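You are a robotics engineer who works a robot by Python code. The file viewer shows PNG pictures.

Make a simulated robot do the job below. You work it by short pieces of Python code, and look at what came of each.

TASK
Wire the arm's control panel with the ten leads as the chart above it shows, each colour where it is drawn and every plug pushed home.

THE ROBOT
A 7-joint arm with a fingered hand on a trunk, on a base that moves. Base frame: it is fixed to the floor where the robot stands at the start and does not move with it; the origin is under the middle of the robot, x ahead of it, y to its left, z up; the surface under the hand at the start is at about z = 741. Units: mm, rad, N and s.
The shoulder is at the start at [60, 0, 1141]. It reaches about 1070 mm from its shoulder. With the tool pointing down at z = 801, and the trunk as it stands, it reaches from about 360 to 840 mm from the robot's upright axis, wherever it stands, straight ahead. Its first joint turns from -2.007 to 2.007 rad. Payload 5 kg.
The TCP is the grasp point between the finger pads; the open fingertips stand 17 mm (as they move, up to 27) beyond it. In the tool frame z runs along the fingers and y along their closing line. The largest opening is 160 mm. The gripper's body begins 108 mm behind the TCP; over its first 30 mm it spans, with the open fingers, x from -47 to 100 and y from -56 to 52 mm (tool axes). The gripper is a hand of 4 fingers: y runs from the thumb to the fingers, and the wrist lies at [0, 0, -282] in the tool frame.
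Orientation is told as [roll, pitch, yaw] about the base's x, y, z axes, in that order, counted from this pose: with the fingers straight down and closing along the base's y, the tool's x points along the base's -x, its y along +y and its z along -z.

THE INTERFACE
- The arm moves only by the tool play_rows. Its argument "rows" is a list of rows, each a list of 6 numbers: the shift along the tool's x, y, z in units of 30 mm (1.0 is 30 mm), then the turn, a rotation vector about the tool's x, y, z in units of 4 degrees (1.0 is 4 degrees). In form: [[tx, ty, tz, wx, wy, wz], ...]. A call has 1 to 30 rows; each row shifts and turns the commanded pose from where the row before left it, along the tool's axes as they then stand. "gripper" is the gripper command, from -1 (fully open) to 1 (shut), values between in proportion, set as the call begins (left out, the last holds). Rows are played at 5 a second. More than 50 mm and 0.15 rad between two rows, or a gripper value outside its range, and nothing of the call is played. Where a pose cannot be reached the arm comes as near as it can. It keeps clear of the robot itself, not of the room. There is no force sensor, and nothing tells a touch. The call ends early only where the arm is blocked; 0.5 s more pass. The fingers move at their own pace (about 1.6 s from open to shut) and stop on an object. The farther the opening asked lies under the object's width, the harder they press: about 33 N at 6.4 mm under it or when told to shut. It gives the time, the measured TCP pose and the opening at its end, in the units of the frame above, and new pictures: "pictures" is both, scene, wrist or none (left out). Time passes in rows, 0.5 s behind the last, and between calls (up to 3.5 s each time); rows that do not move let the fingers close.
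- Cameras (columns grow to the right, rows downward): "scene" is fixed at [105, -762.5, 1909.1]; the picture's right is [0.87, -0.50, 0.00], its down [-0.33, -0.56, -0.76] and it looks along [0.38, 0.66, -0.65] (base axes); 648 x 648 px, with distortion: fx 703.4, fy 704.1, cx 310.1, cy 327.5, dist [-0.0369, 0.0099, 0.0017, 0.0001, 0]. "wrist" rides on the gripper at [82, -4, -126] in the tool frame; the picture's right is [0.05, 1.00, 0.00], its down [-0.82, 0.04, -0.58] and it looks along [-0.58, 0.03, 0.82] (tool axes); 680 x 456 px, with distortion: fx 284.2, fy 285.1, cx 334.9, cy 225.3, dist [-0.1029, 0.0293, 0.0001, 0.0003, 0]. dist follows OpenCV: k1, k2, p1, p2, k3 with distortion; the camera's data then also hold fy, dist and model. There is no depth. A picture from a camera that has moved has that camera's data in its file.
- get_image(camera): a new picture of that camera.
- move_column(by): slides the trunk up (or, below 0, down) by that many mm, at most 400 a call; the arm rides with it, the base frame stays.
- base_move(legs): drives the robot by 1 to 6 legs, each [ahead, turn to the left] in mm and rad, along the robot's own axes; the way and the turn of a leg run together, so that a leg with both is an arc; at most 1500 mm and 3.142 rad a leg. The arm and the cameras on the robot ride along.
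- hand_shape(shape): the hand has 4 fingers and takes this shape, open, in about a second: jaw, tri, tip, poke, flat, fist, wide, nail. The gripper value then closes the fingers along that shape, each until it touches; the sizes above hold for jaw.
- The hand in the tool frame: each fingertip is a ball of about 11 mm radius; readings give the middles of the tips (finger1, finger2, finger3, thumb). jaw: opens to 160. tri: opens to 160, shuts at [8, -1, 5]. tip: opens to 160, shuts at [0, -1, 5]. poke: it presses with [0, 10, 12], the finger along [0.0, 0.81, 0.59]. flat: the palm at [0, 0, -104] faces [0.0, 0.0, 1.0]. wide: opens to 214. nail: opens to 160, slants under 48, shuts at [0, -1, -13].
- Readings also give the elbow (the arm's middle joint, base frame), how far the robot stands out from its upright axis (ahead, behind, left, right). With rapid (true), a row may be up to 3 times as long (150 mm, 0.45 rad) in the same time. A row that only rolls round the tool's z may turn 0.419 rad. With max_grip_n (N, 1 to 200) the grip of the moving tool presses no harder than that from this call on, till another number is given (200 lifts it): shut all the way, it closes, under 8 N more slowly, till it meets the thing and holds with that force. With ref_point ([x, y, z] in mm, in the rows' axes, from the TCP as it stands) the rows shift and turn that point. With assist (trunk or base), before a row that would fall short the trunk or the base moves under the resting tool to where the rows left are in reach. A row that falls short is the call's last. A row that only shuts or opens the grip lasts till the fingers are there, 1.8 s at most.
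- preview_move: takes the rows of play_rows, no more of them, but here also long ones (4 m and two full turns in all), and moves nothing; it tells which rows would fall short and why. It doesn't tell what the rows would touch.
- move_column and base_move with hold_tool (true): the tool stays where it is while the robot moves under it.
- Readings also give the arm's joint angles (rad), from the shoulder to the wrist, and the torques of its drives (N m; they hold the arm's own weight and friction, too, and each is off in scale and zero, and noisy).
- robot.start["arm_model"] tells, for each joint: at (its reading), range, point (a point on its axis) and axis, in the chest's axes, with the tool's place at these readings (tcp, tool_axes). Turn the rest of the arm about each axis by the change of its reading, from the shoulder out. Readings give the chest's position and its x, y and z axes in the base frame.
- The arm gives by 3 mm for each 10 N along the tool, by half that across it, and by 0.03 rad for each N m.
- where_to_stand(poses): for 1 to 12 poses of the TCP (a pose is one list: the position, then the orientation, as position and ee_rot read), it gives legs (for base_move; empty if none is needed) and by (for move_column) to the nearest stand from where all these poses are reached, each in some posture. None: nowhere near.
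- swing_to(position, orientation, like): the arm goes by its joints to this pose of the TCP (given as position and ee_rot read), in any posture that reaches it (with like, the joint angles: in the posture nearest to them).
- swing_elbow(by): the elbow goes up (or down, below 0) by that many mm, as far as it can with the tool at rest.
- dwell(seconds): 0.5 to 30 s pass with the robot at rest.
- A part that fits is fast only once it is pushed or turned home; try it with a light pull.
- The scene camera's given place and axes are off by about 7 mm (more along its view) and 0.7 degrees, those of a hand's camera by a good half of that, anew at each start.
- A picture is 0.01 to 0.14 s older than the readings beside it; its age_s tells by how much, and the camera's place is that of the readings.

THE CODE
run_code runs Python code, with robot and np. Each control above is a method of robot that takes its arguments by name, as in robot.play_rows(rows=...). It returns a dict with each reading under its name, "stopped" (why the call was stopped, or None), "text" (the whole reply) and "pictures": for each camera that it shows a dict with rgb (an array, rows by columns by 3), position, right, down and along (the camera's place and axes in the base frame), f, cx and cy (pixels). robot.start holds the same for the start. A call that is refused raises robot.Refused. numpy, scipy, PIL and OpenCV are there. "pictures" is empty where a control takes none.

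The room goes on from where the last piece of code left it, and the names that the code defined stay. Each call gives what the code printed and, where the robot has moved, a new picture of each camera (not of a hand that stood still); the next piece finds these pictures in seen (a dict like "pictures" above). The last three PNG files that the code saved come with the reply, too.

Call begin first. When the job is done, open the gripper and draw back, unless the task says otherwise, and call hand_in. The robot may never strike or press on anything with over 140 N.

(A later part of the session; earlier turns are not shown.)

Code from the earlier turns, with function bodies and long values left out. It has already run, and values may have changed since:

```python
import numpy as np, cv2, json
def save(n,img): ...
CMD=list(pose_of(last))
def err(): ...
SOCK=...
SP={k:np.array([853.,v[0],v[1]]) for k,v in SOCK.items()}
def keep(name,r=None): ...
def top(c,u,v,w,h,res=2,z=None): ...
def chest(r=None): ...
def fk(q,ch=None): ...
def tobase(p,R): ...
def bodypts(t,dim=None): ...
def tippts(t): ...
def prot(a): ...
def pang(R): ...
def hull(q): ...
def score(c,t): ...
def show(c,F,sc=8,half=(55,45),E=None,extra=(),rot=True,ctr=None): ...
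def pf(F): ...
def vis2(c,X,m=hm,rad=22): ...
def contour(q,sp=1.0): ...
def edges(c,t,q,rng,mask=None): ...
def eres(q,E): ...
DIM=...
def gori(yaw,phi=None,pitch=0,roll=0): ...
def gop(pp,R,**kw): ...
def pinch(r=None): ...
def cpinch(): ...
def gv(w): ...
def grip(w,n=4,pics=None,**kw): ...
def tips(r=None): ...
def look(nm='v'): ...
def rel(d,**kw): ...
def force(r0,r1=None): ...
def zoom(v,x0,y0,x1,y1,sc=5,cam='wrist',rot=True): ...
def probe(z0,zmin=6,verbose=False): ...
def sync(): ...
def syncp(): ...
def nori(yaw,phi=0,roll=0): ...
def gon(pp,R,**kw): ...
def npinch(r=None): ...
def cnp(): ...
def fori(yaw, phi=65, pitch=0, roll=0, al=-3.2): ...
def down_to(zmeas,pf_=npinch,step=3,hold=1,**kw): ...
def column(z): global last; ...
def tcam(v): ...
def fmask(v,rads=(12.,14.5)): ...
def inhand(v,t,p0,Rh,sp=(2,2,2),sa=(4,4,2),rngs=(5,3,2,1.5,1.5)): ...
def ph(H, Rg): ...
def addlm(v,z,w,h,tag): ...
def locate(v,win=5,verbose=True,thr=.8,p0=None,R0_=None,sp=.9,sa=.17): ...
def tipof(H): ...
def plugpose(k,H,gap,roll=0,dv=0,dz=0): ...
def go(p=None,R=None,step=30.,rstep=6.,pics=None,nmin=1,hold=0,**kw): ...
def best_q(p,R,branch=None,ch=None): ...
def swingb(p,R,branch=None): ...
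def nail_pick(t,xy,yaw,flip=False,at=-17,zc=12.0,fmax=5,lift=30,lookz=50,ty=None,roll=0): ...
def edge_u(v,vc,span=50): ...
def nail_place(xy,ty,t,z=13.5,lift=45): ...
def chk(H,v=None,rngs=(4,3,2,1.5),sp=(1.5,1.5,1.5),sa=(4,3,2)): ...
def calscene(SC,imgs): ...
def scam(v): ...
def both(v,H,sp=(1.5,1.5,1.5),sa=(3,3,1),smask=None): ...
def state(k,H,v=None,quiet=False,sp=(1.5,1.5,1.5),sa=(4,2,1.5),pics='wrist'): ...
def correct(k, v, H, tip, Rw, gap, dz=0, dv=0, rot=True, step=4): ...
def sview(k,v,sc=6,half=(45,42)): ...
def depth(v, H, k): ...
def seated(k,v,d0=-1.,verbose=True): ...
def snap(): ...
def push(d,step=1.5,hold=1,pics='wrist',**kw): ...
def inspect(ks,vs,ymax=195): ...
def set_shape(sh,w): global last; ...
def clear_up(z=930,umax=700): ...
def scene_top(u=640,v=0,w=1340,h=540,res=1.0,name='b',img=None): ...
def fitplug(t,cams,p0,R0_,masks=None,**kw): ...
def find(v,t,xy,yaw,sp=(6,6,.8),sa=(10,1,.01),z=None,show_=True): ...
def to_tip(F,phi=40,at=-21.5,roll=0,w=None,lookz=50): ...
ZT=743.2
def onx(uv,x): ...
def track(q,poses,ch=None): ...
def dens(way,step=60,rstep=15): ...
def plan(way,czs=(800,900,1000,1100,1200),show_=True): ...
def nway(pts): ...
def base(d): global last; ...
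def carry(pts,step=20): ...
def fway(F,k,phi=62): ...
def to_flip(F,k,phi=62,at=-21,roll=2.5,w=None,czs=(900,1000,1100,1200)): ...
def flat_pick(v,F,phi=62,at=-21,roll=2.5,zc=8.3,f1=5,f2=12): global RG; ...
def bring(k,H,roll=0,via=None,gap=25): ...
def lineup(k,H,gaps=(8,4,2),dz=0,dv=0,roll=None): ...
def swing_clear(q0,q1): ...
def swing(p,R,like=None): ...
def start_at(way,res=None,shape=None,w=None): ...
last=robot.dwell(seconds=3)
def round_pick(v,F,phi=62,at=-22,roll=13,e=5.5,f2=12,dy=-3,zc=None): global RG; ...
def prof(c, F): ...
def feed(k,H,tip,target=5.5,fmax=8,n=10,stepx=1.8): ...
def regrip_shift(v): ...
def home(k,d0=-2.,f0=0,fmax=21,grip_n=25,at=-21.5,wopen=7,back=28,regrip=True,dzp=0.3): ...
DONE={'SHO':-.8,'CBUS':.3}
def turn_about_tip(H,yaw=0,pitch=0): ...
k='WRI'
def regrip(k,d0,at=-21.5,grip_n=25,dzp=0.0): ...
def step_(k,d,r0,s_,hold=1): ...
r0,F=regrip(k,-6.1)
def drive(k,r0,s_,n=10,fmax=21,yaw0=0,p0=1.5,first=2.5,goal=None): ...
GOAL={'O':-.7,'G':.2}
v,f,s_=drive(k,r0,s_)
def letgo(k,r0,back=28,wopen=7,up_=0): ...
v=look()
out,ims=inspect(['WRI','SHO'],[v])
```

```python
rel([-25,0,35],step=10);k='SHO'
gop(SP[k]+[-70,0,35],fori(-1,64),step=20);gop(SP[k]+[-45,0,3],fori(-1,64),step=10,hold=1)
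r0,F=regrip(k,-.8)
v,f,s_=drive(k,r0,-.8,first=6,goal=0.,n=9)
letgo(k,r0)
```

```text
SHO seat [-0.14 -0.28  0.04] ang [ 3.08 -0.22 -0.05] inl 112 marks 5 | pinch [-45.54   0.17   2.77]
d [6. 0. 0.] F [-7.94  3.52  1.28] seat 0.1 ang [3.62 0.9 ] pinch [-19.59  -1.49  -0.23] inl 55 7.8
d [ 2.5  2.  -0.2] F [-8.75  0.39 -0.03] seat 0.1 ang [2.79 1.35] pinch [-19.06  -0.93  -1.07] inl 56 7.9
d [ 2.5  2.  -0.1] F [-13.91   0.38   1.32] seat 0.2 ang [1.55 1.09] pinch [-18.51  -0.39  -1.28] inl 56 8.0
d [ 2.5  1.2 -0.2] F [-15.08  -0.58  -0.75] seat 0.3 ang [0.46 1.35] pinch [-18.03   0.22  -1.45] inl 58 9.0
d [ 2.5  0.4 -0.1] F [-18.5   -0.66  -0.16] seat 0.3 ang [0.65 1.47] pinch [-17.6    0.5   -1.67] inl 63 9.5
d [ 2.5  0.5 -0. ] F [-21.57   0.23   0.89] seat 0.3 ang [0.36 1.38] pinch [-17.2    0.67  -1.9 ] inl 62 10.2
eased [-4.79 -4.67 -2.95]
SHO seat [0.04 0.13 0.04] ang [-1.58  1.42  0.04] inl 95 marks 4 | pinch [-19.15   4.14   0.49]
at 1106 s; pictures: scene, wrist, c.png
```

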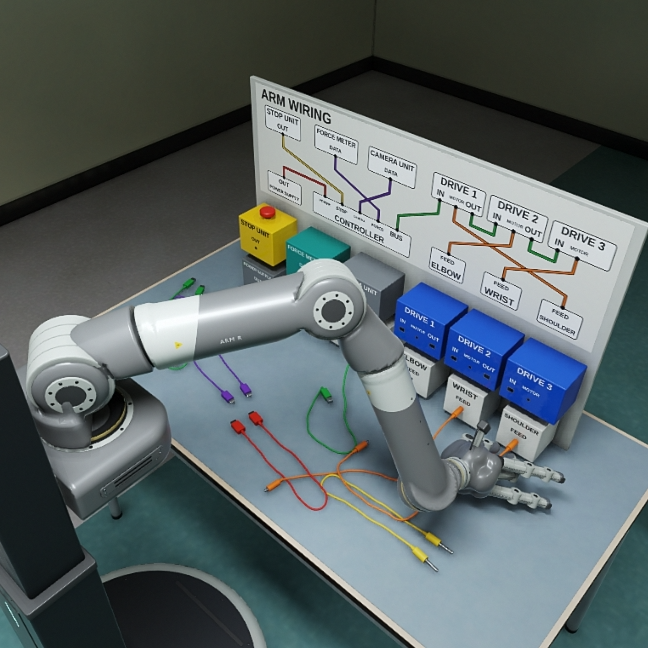

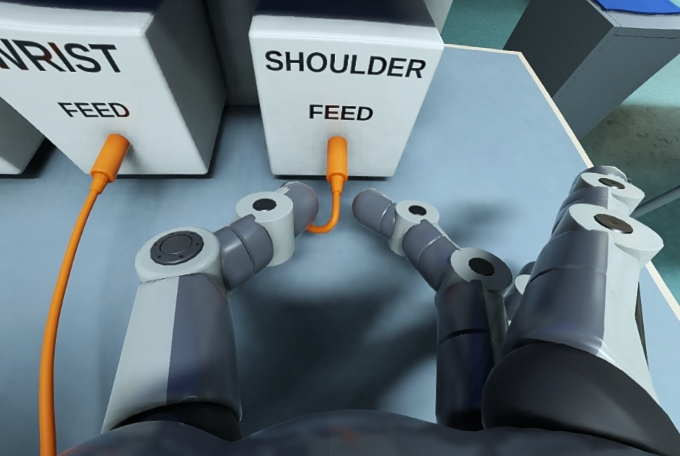

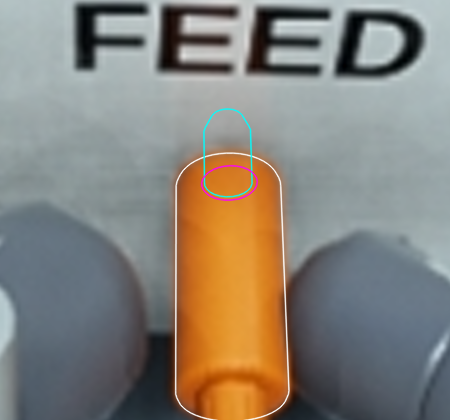

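```python
def letgo(k,r0,c0=None,adv=0,back=28,wopen=7,up_=0):
    t=SOCK[k][2];W=DIM[t][1];f=force(r0)
    d=np.array([-(-f[0]-5)/1.4,0,0])
    if c0 is not None: d[1:]=.75*(c0-CMD[0])[1:]
    push(d,step=3,pics=None);print('eased',force(r0))
    push(0,hold=4,pics=None,gripper=gv(W+wopen),max_grip_n=200)
    push(-5,step=3,pics=None);v=snap();F=seated(k,v);im=sview(k,v,5)
    push([-back,0,up_],step=5,pics=None);syncp();save('c',im)
    DONE[k]=round(float((F['p']-SP[k])[0]),2)
rel([-30,0,50],step=12);go(np.array([700,-420,930.]),fori(0,45),step=25)
scene_top(640,330,640,540,1.8,'b');
for y0 in (0,180,-180):
    pts=[(808,312,160,y0),(808,312,12,y0),(790,312,120,y0),(650,250,400,y0)]
    print(y0);plan(nway(pts),czs=(900,1000,1100,1200,1300));
```

```text
0
plan cz 1200 margin 0.62 q6min 0.93 [-0.46  1.02 -0.    1.18 -0.3   1.11 -1.4 ] [-0.49  0.31 -0.    1.74 -0.36  1.29 -1.43]
plan cz 1100 margin 0.56 q6min 1.03 [-0.46  0.88 -0.    1.16 -0.36  1.29 -1.46] [-0.49  0.24 -0.    1.57 -0.47  1.59 -1.54]
180
plan cz 1200 margin 0.62 q6min 0.93 [-0.45  1.01 -0.    1.19 -0.3   1.1   1.74] [-0.48  0.31 -0.    1.74 -0.36  1.29  1.71]
plan cz 1100 margin 0.55 q6min 1.03 [-0.45  0.88 -0.    1.17 -0.36  1.29  1.68] [-0.48  0.24 -0.    1.57 -0.47  1.59  1.6 ]
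-180
plan cz 1200 margin 0.62 q6min 0.93 [-0.45  1.01 -0.    1.19 -0.3   1.1   1.74] [-0.48  0.31 -0.    1.74 -0.36  1.29  1.71]
plan cz 1100 margin 0.55 q6min 1.03 [-0.45  0.88 -0.    1.17 -0.36  1.29  1.68] [-0.48  0.24 -0.    1.57 -0.47  1.59  1.6 ]
at 1109 s; pictures: scene, wrist, b.png
```

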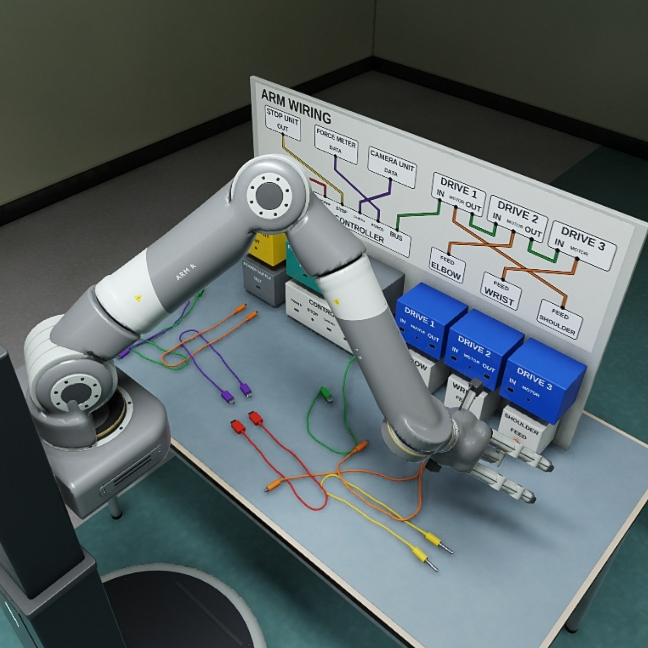

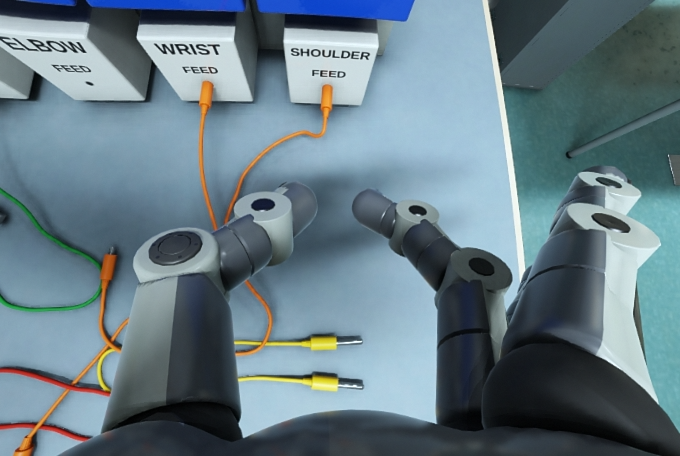

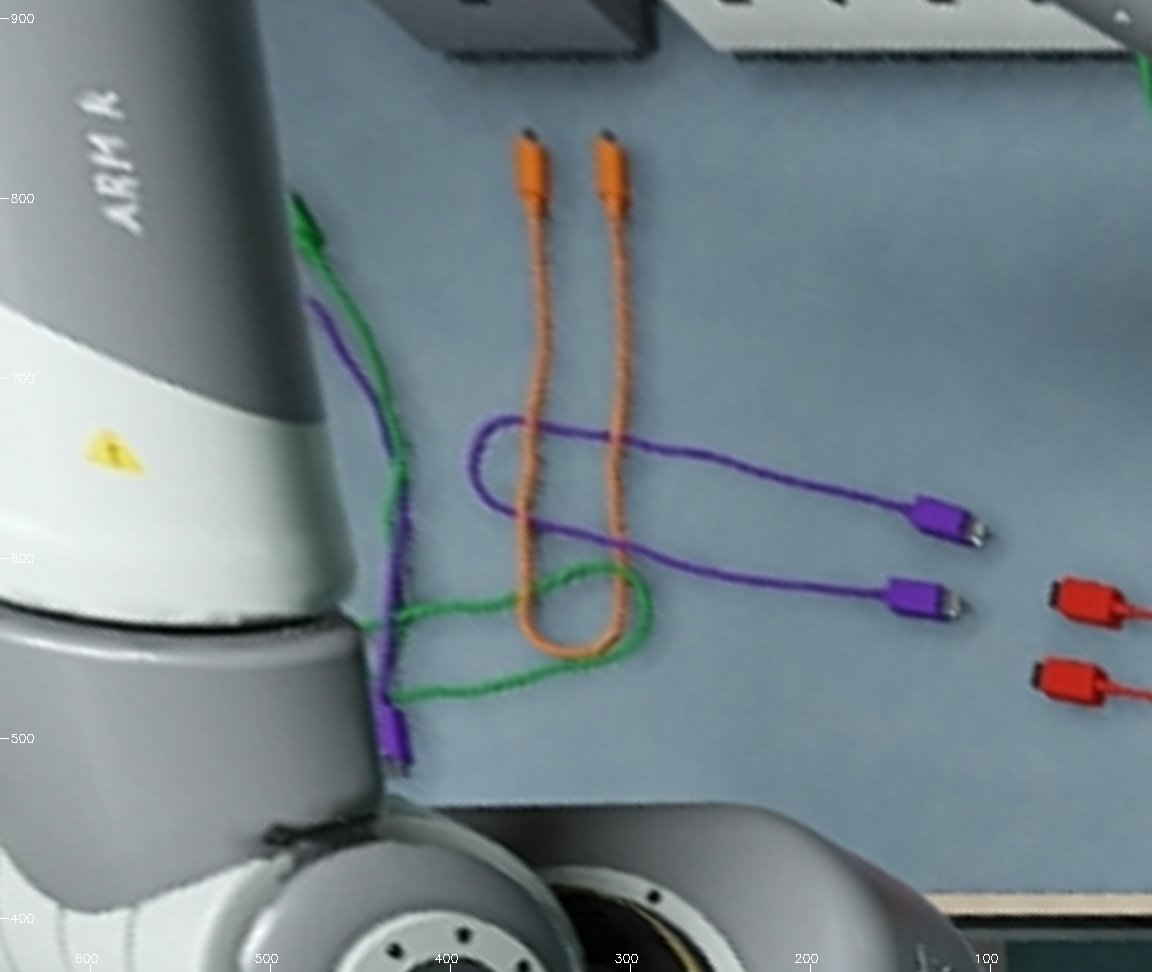

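```python
def nail_pick(t,xy,yaw,flip=False,at=-17,zc=12.0,fmax=5,lift=30,lookz=50,ty=None,roll=0,phi=0,F=None):
    a=np.radians(yaw);c=np.array(xy[:2])+at*np.array([np.cos(a),np.sin(a)])
    ty0=yaw+(180 if flip else 0) if ty is None else ty
    gon([c[0],c[1],ZT+lookz],nori(ty0,phi),pics='wrist',hold=2,gripper=gv(DIM[t][1]+12),max_grip_n=200);v=keep('pre')
    F=find(v,t,xy,yaw)
    im0=show(v['cam'],F,4,E=F['E'][0])
    if F['inl']<60: save('a',im0);raise RuntimeError('poor fit')
    tgt=F['p']+at*F['R'][:,0];d=tgt-npinch();d[2]=0
    pp=cnp()+d;pp[2]=cnp()[2]-(npinch()[2]-ZT)+24;gon(pp,nori(pang(F['R'])[0]+(180 if flip else 0) if ty is None else ty,phi,roll=roll),step=10,hold=1);r0=last
    down_to(zc,step=2.5,pics='wrist');a=keep('x');print('down %.1f'%(npinch()[2]-ZT),force(r0),'tips',tips()[:,2]-ZT)
    grip(None,10,max_grip_n=fmax);print('shut',last['opening'])
    syncp();rel([0,0,lift],step=5,pics='both',hold=1);c=keep('x');print('up',last['opening']);syncp()
    save('a',np.hstack([im0]+[zoom(w,280,180,390,270,4) for w in (a,c)]))
    if last['opening']<2: raise RuntimeError('empty')
    return F
def nail_place(xy,ty,t,z=13.5,lift=45,phi=0):
    syncp()
    gon([xy[0],xy[1],ZT+28],nori(ty,phi),step=12,hold=1)
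    d=np.r_[xy[0],xy[1],ZT+z]-npinch();rel(d,step=3,hold=1)
    grip(DIM[t][1]+8,5,max_grip_n=200);rel([0,0,lift],step=8,hold=1,pics='both');syncp();return keep('x')
pts=[(700,312,170,0),(808,312,12,0),(790,355,120,0),(450,300,330,0),(480,100,560,0)]
way=nway(pts);res=plan(way,czs=(1100,1200,1300,1400))
start_at(way,res,'nail',24)
gon([790,312,ZT+70],nori(0,8),pics='both',hold=2);v=keep('v')
print(last['fingertips'])
F=find(v,'O',(828,312),0);F2=find(v,'O',(828,355),0)
save('a',top(v['cam'],770,330,300,240,3.5))
```

```text
plan cz 1100 margin 0.01 q6min 1.02 [-0.54  0.63 -0.    1.59 -0.29  1.08 -1.31] [-0.32 -0.31 -0.    1.74 -0.72  2.11 -1.96]
plan cz 1200 margin -0.02 q6min 0.85 [-0.54  0.79 -0.    1.61 -0.23  0.86 -1.25] [-0.32 -0.33 -0.    2.02 -0.54  1.75 -1.78]
Traceback (most recent call last):
  File "code109", line 23, in <module>
    start_at(way,res,'nail',24)
    ~~~~~~~~^^^^^^^^^^^^^^^^^^^
  File "code70", line 19, in start_at
    if not res or res[0][3]<.03: raise RuntimeError('no plan')
                                 ^^^^^^^^^^^^^^^^^^^^^^^^^^^^^
RuntimeError: no plan
at 1109 s; pictures: none, as the robot has not moved
```

```python
pts=[(700,312,170,0),(808,312,12,0),(790,355,120,0),(480,300,300,0)]
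way=nway(pts);res=plan(way,czs=(1000,1100,1200))
start_at(way,res,'nail',24)
gon([790,312,ZT+70],nori(0,8),pics='both',hold=2);v=keep('v')
print(last['fingertips'],last['trunk travel left (down, up)'])
F=find(v,'O',(828,312),0);F2=find(v,'O',(828,355),0)
save('a',top(v['cam'],770,330,300,240,3.5))
```

```text
plan cz 1200 margin 0.39 q6min 0.83 [-0.54  0.79 -0.    1.61 -0.23  0.86 -1.25] [-0.79  0.21  0.    2.18 -0.23  0.88 -1.  ]
plan cz 1100 margin 0.37 q6min 1.02 [-0.54  0.63 -0.    1.59 -0.29  1.08 -1.31] [-0.79  0.06  0.    2.07 -0.33  1.2  -1.09]
Traceback (most recent call last):
  File "code110", line 3, in <module>
    start_at(way,res,'nail',24)
    ~~~~~~~~^^^^^^^^^^^^^^^^^^^
  File "code70", line 24, in start_at
    swing(way[0][0],way[0][1],r[2]);print('swing',last['joint angles'],*err())
    ~~~~~^^^^^^^^^^^^^^^^^^^^^^^^^^
  File "code70", line 15, in swing
    if c[0]<35 or c[1]<45: raise RuntimeError('swing too close %s'%(c,))
                           ^^^^^^^^^^^^^^^^^^^^^^^^^^^^^^^^^^^^^^^^^^^^^
RuntimeError: swing too close (np.float64(-144.2587320059223), np.float64(94.2702679671786))
at 1113 s; pictures: scene, wrist
```

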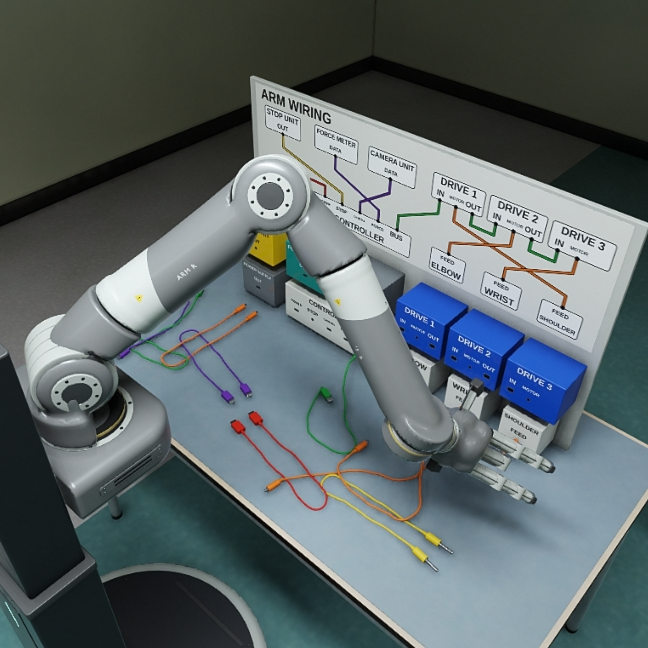

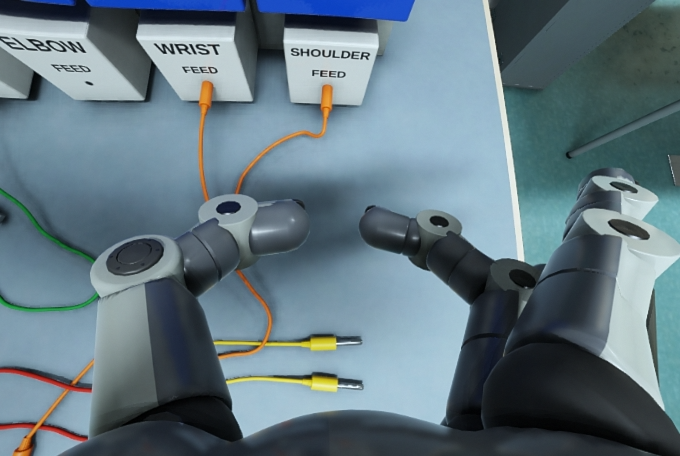

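```python
def swing_via(p,R,q1):
    q0=np.array(last['joint angles']);q1=np.array(q1)
    c=swing_clear(q0,q1)
    if c[0]>=45 and c[1]>=55: return swing(p,R,q1)
    best=None
    for d2 in (-.2,-.4,-.6,-.8):
      for d4 in (0,.2,.4):
        for fr in ((.5,),(.25,.75),(0,1)):
            qs=[q0]+[q0+(q1-q0)*f+np.array([0,d2,0,0,0,0,0]) for f in fr]+[q1]
            for q in qs[1:-1]: q[3]=min(q[3]+d4,2.25)
            cs=np.array([swing_clear(a,b) for a,b in zip(qs[:-1],qs[1:])]).min(0)
            rad=min(np.linalg.norm((fk(q)[0]-chest()[0])[:2]) for q in qs[1:-1])
            if rad<380: continue
            sc=min(cs[0],70)+min(cs[1],80)-8*len(fr)+8*d2
            if cs[0]>40 and cs[1]>50 and (best is None or sc>best[0]): best=(sc,qs,cs)
    if best is None: raise RuntimeError('no via')
    print('via',len(best[1])-2,best[2])
    for q in best[1][1:-1]:
        pp,RR=fk(q)[:2];swing(pp,RR,q)
    return swing(p,R,q1)
def start_at(way,res=None,shape=None,w=None):
    res=res or plan(way)
    if not res or res[0][3]<.03: raise RuntimeError('no plan')
    r=res[0]
    if CMD[0][2]<900: rel([0,0,900-CMD[0][2]])
    if shape: set_shape(shape,w)
    column(r[1])
    swing_via(way[0][0],way[0][1],r[2]);print('swing',last['joint angles'],*err())
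start_at(way,res,'nail',24)
gon([790,312,ZT+70],nori(0,8),pics='both',hold=2);v=keep('v')
print(last['fingertips'],last['trunk travel left (down, up)'])
F=find(v,'O',(828,312),0);F2=find(v,'O',(828,355),0)
save('a',top(v['cam'],770,330,300,240,3.5))
```

```text
via 2 [ 85.86 136.68]
swing [-0.508, 0.785, 0.04, 1.62, -0.265, 0.853, -1.213] [-0.51  0.97  0.6 ] [ 0.17 -0.23 -0.21]
[[29.5, 124.5, -15.0], [-0.4, 22.3, -12.2], [-29.7, 124.9, -14.8], [0.1, -25.0, -14.8]] [-810.0, 180.0]
O p [826.17 308.98 749.36] ang [3.78 0.17 0.  ] dim [27.9 12.  12.   0.7] n 97 97 mad 0.06 sd [0.47 0.09 0.56 0.3  0.86 0.01]
O p [827.14 353.23 748.11] ang [ 2.91 -0.65 -0.  ] dim [27.9 12.  12.   0.7] n 97 88 mad 0.19 sd [0.49 0.19 0.6  0.38 0.88 0.01]
at 1129 s; pictures: scene, wrist, a.png
```

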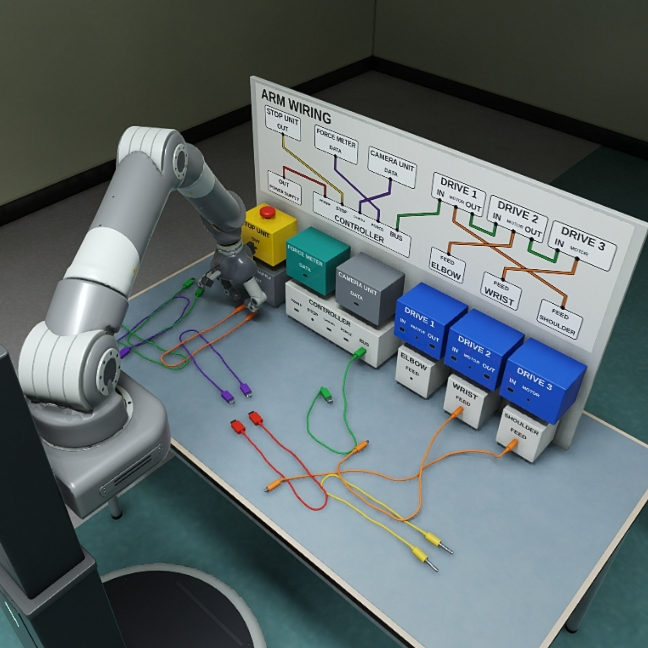

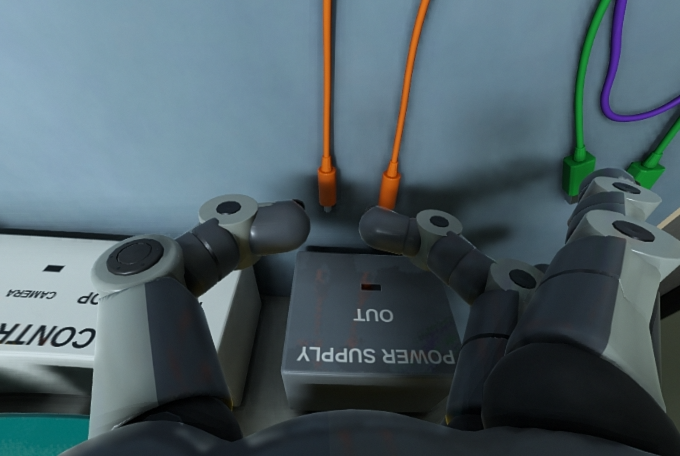

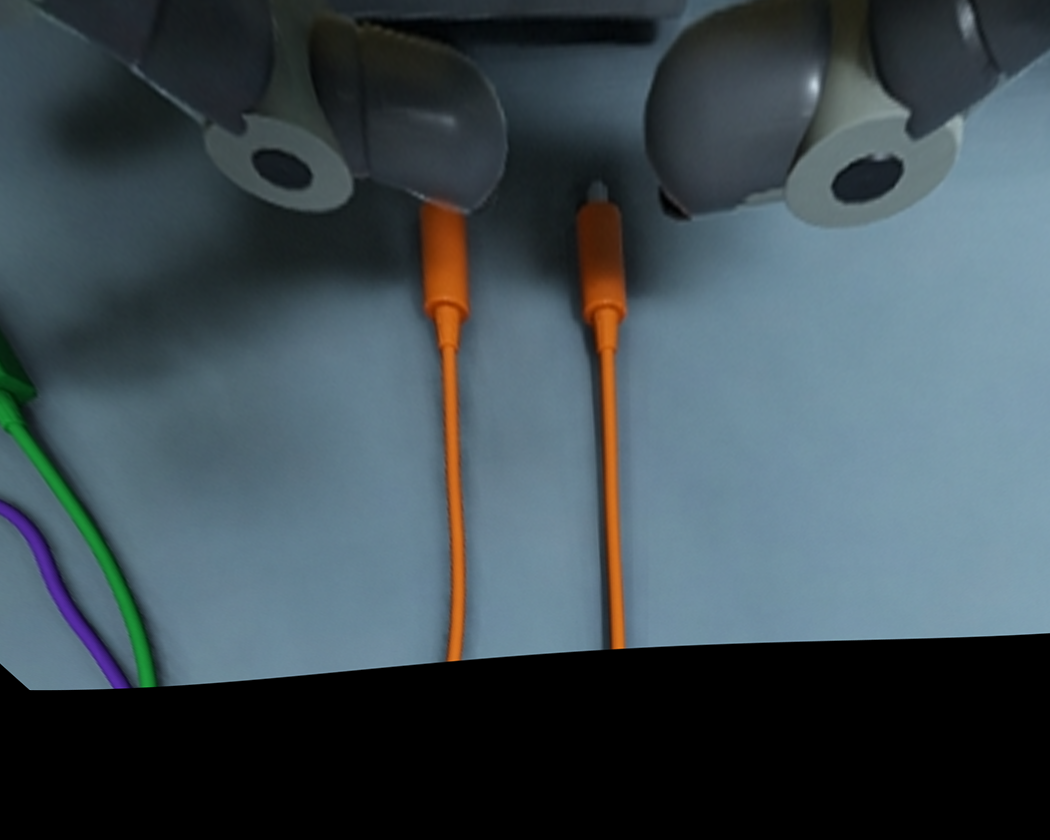

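```python
F=nail_pick('O',F['p'],3.8,at=-19,phi=5,roll=3,lift=14,ty=2)
v=nail_place((790,243),-10,'O',phi=5,lift=40)
F=nail_pick('O',F2['p'],2.9,at=-19,phi=5,roll=4,lift=30,ty=0)
```

```text
O p [826.35 309.34 748.53] ang [ 3.58  0.71 -0.  ] dim [27.9 12.  12.   0.7] n 113 113 mad 0.15 sd [0.35 0.08 0.46 0.25 0.86 0.01]
down 13.0 [-1.05 -0.53  3.86] tips [19.46 13.53 24.54 13.39]
shut 4.5
up 4.1
O p [826.69 356.37 748.81] ang [11.08  0.53  0.  ] dim [27.9 12.  12.   0.7] n 113 113 mad 0.16 sd [0.36 0.08 0.47 0.27 0.87 0.01]
down 11.3 [-0.1  -0.32  1.56] tips [21.69 12.02 25.65 11.07]
shut 4.4
up 4.3
at 1152 s; pictures: scene, wrist, a.png
```

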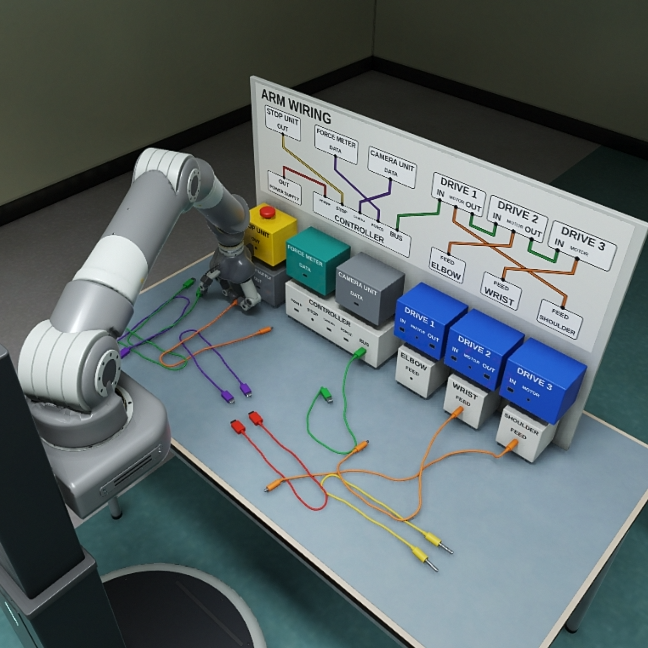

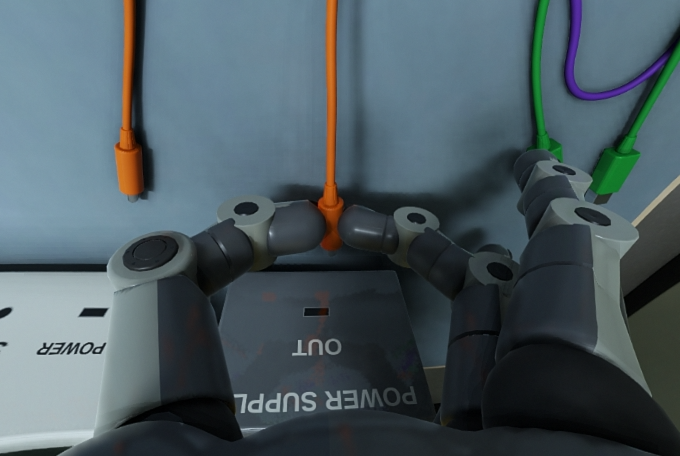

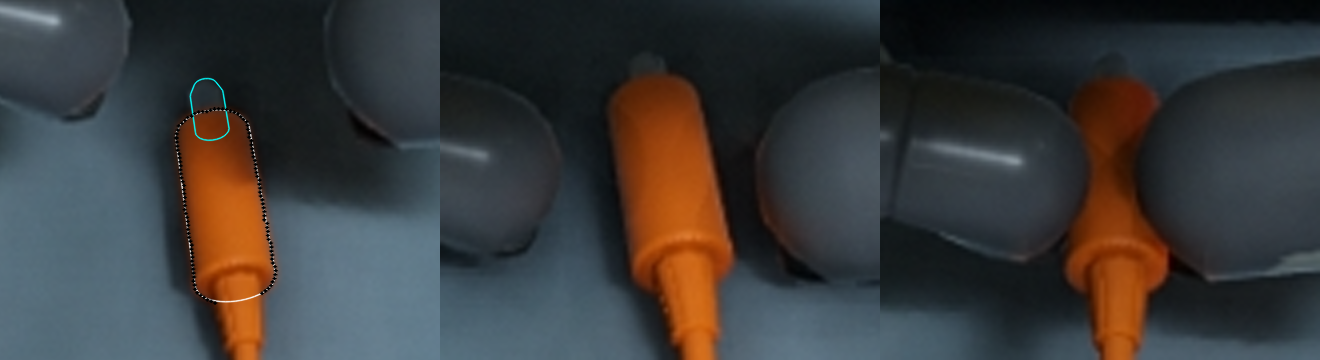

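```python
def carry(pts,step=20,chk_=True):
    if pts[0] is None:
        p=cnp();pts=[(p[0],p[1],p[2]-ZT,CY[0])]+list(pts[1:])
    W_=nway(pts)
    if chk_:
        mg,s6,qs=track(np.array(last['joint angles']),dens(W_),chest());print('margin %.2f q6 %.2f'%(mg,s6))
        if mg<0: raise RuntimeError('no margin')
    for p,R in W_[1:]: go(p,R,step=step)
    CY[0]=pts[-1][3]
    print('carried',last['joint angles'],last['opening'])
    if last['opening']<2: raise RuntimeError('empty')
CY=[0]
carry([None,(750,350,170,0),(650,335,270,-20),(540,310,340,-45),(480,280,400,-60)],step=16)
v=look();scene_top(640,330,640,540,1.5,'b');
```

```text
margin 0.34 q6 1.01
carried [-0.857, 0.021, -0.112, 2.11, -0.316, 1.185, -0.096] 3.6
at 1161 s; pictures: scene, wrist, b.png
```

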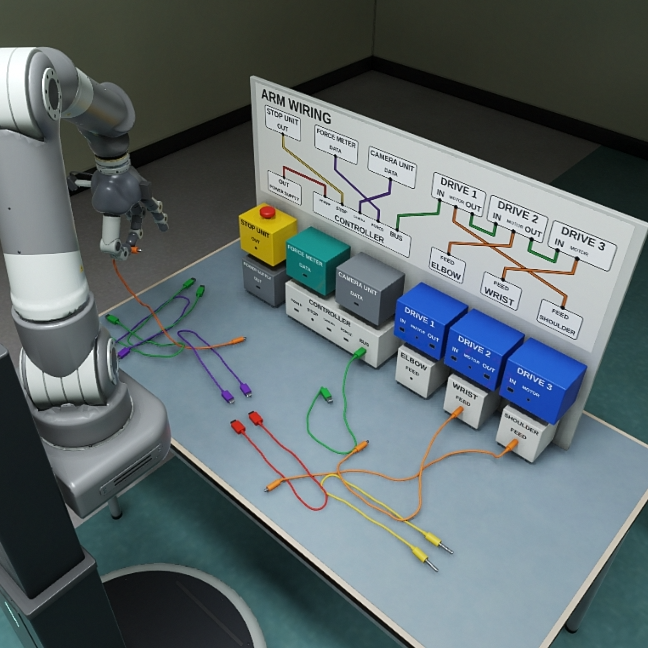

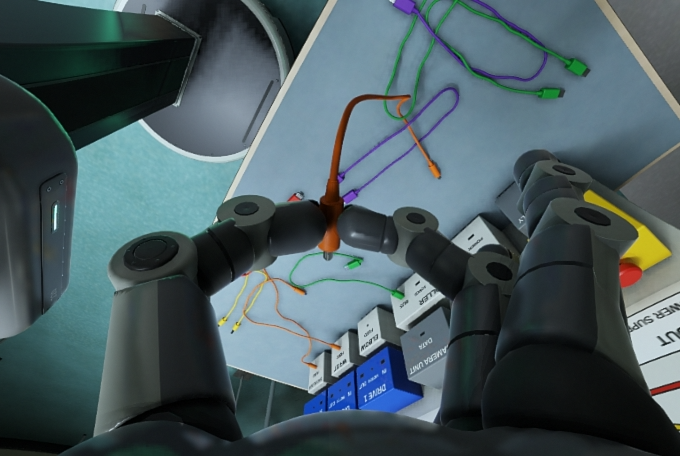

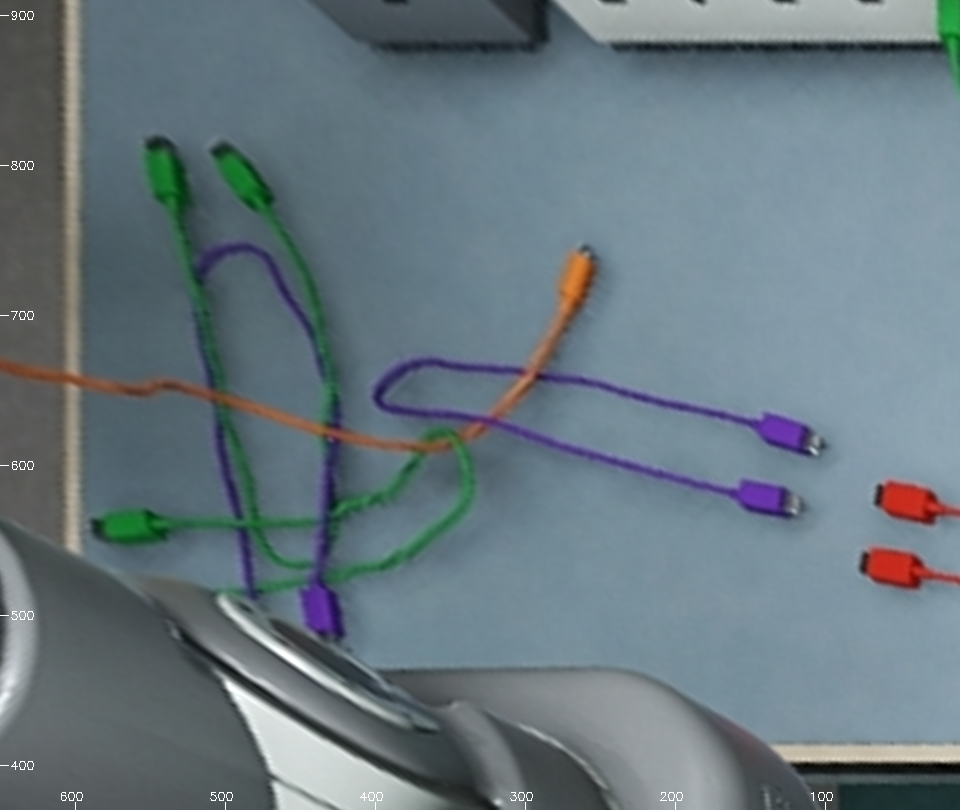

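```python
def rise(d):
    global last
    last=robot.move_column(by=float(d));sync();print('chest z',last['chest position'][2],'pinch h %.0f'%(npinch()[2]-ZT),last['opening'],last['stopped'])
rise(90);v=look();a=scene_top(600,330,500,400,1.3,None)
rise(80);v=look();b=scene_top(600,330,500,400,1.3,None);save('b',np.hstack([a,b]))
```

```text
chest z 1290.8 pinch h 489 3.6 None
chest z 1370.3 pinch h 568 3.6 None
at 1166 s; pictures: scene, wrist, b.png
```

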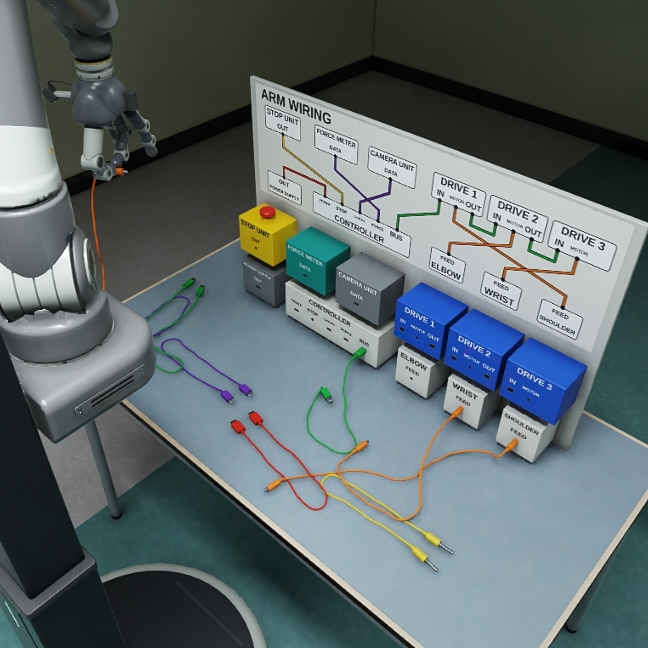

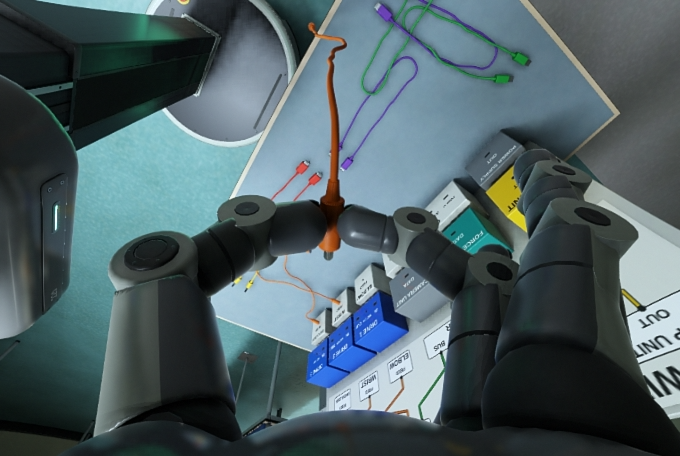

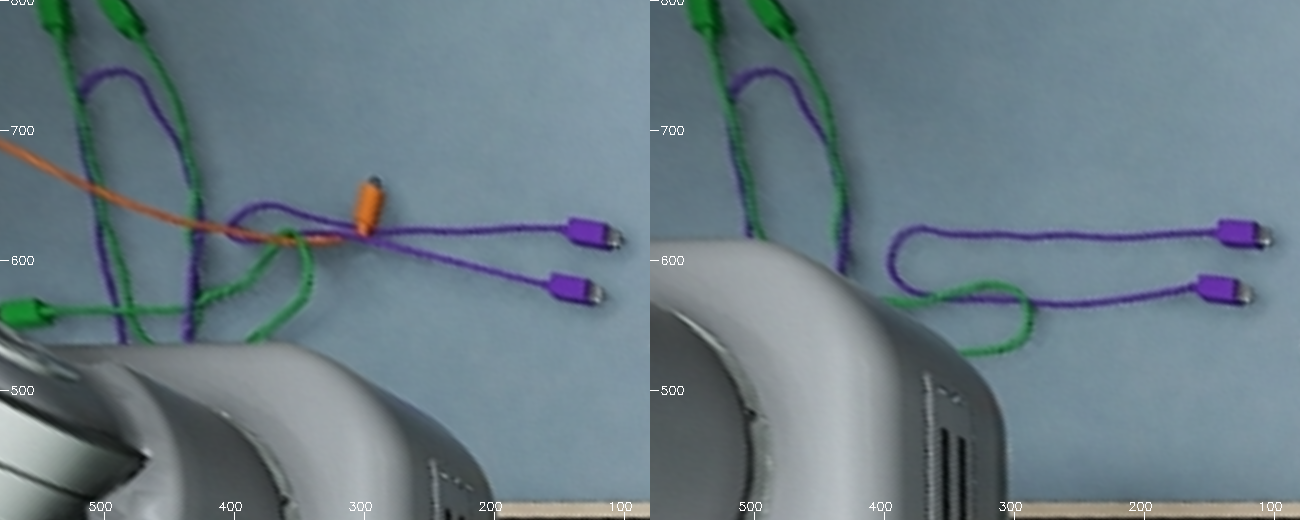

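```python
CY[0]=-60
carry([None,(500,260,630,-60),(620,80,630,-70),(620,-90,630,-90)],step=14)
go(hold=12)
rise(-100)
v=look();scene_top(640,-200,700,540,1.3,'b');
```

```text
margin 0.27 q6 1.18
carried [-0.375, 0.056, -0.618, 1.908, -0.367, 1.401, -0.639] 3.5
chest z 1271.4 pinch h 533 3.5 None
at 1184 s; pictures: scene, wrist, b.png
```

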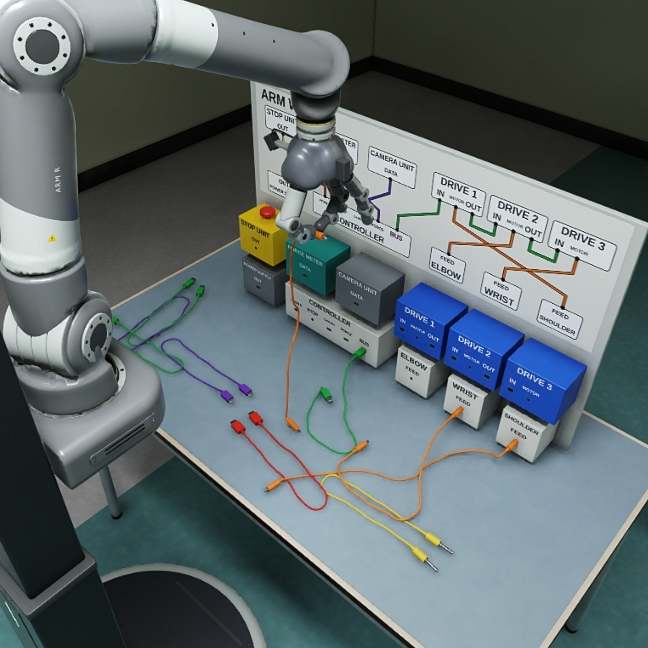

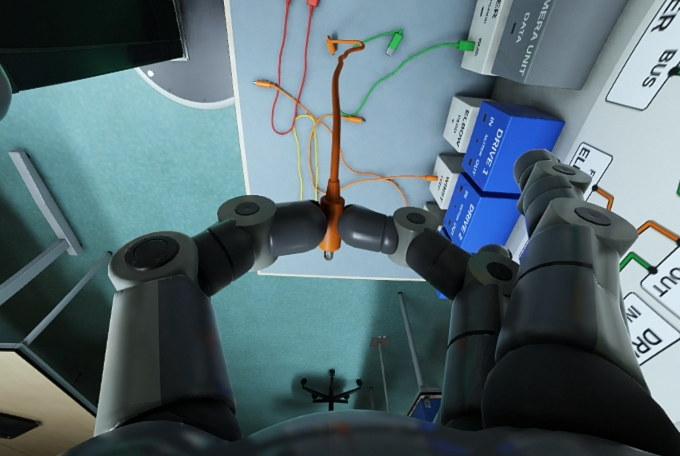

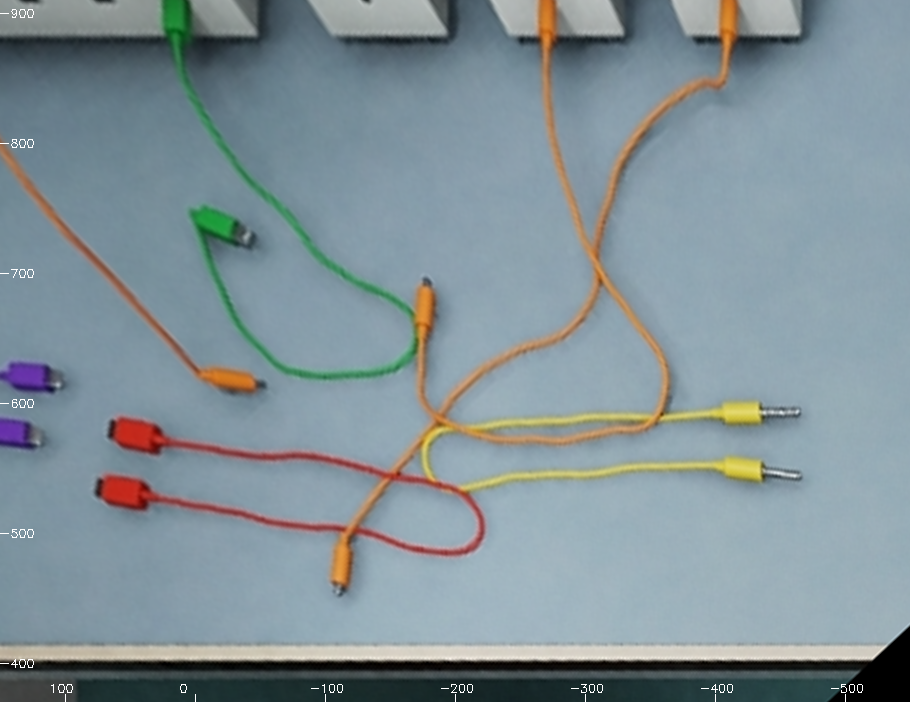

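```python
carry([None,(530,-170,480,-98)],step=16);rise(-100)
carry([None,(445,-270,330,-104)],step=16);rise(-110)
carry([None,(420,-400,150,-104),(420,-458,36,-104)],step=16)
v=nail_place((420,-462),-104,'O')
F=find(v,'O',(416,-480),-106)
save('a',top(v['cam'],450,-430,240,160,4));scene_top(640,-200,700,540,1.3,'b');
```

```text
margin 0.27 q6 1.21
carried [-0.278, -0.058, -0.742, 2.152, -0.375, 1.21, -0.623] 3.5
chest z 1171.3 pinch h 379 3.5 None
margin 0.28 q6 1.04
carried [-0.133, 0.016, -0.974, 2.241, -0.258, 1.049, -0.885] 3.5
chest z 1060.4 pinch h 220 3.5 None
margin 0.32 q6 0.70
carried [0.586, 0.745, -0.658, 1.916, 0.461, 0.833, -1.609] 3.0
O p [ 412.89 -479.84  748.68] ang [-94.85  -0.65  -0.  ] dim [27.9 12.  12.   0.7] n 109 105 mad 0.17 sd [0.12 0.35 0.58 0.31 0.94 0.01]
at 1204 s; pictures: scene, wrist, a.png, b.png
```

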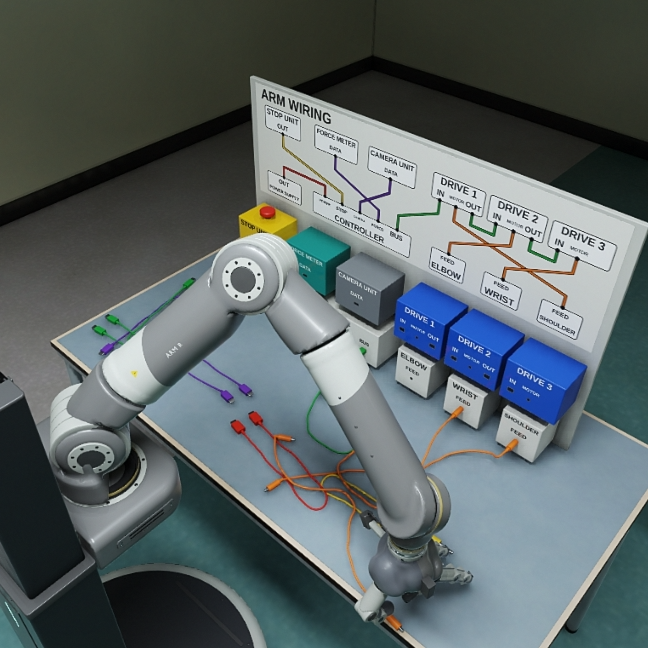

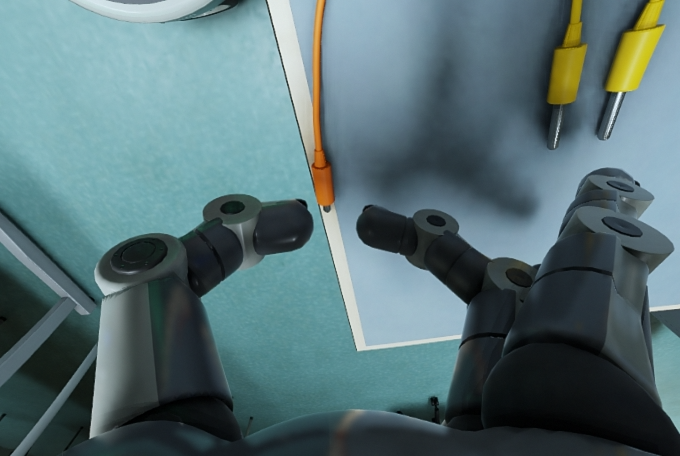

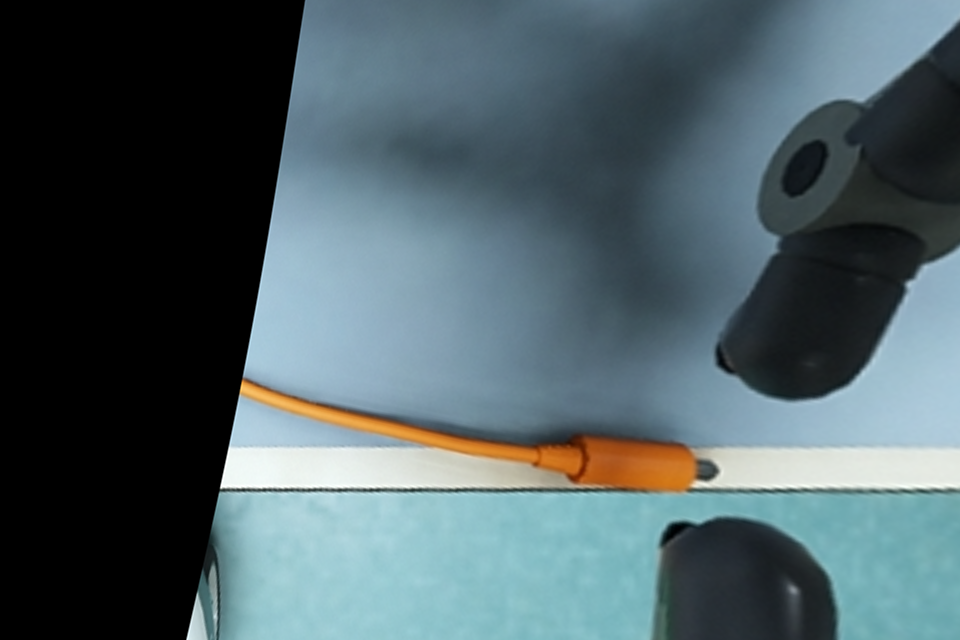

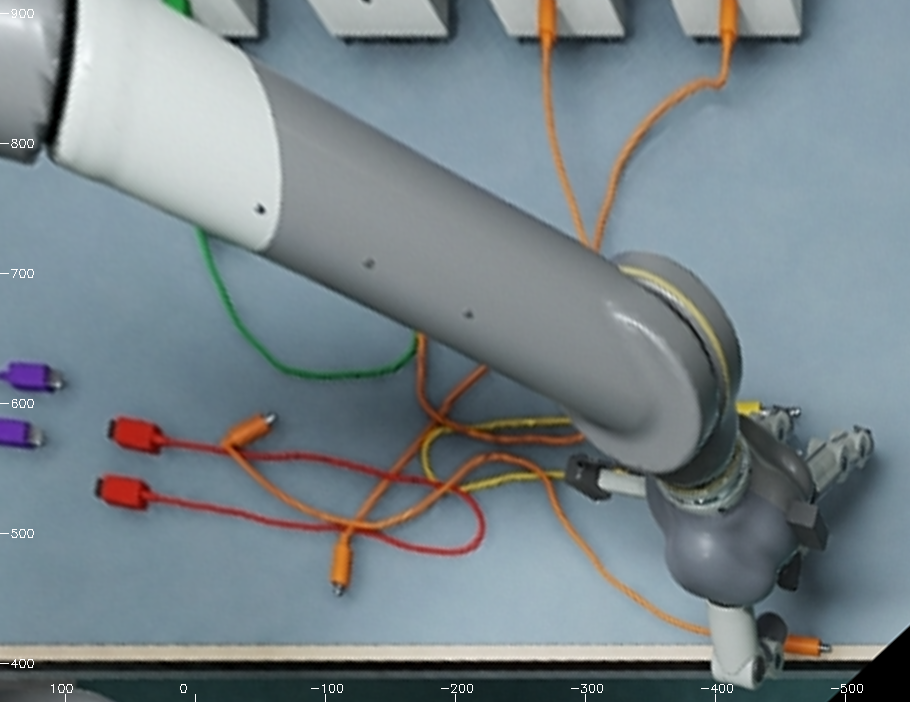

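```python
def nail_place(xy,ty,t,z=13.5,lift=45,phi=0,roll=4):
    syncp()
    gon([xy[0],xy[1],ZT+28],nori(ty,phi,roll),step=12,hold=1)
    d=np.r_[xy[0],xy[1],ZT+z]-npinch();rel(d,step=3,hold=1)
    grip(DIM[t][1]+8,5,max_grip_n=200);rel([0,0,lift],step=8,hold=1,pics='both');syncp();return keep('x')
k='ELB'
v,F=to_flip(F,k,roll=8,w=34,czs=(1000,1100,1200,1300))
H=round_pick(v,F,at=-22.5,roll=15,e=5,dy=-1.5)
```

```text
plan cz 1300 margin 0.32 q6min 1.25 [ 0.7   1.14  0.    2.18  1.35 -1.39  2.1 ] [ 0.34  1.42 -0.    1.7   0.08 -1.25  1.89]
plan cz 1200 margin 0.12 q6min 1.20 [ 0.7   0.85 -0.    2.34  1.37 -1.3   1.95] [ 0.34  1.17 -0.    1.91  0.05 -1.2   1.89]
via 1 [303.78  83.63]
swing [0.646, 1.14, -0.051, 2.18, 1.349, -1.339, 2.114] [ 0.78  0.12 -0.7 ] [ 0.24  0.01 -0.1 ]
O p [ 410.37 -478.99  749.07] ang [-96.39  -0.84  -0.  ] dim [27.9 12.  12.   0.7] n 105 105 mad 0.16 sd [0.08 0.34 0.57 0.3  0.95 0.01]
edge 404.5833333333333 e0 8.3 shift 3.3
down [-0.14 -0.14 -0.  ] [ 14.16   2.89 -36.8   14.54]
shut 9.0 9.1 [-0.2   1.01  2.66]
up 7.8
in hand: front [20.72  0.27 -2.82] ang [-0.73 -1.62  0.  ] n 52 52 mad 0.09 sd [0.65 0.11 0.76 0.98 1.65 0.1 ]
at 1231 s; pictures: scene, wrist, a.png
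```

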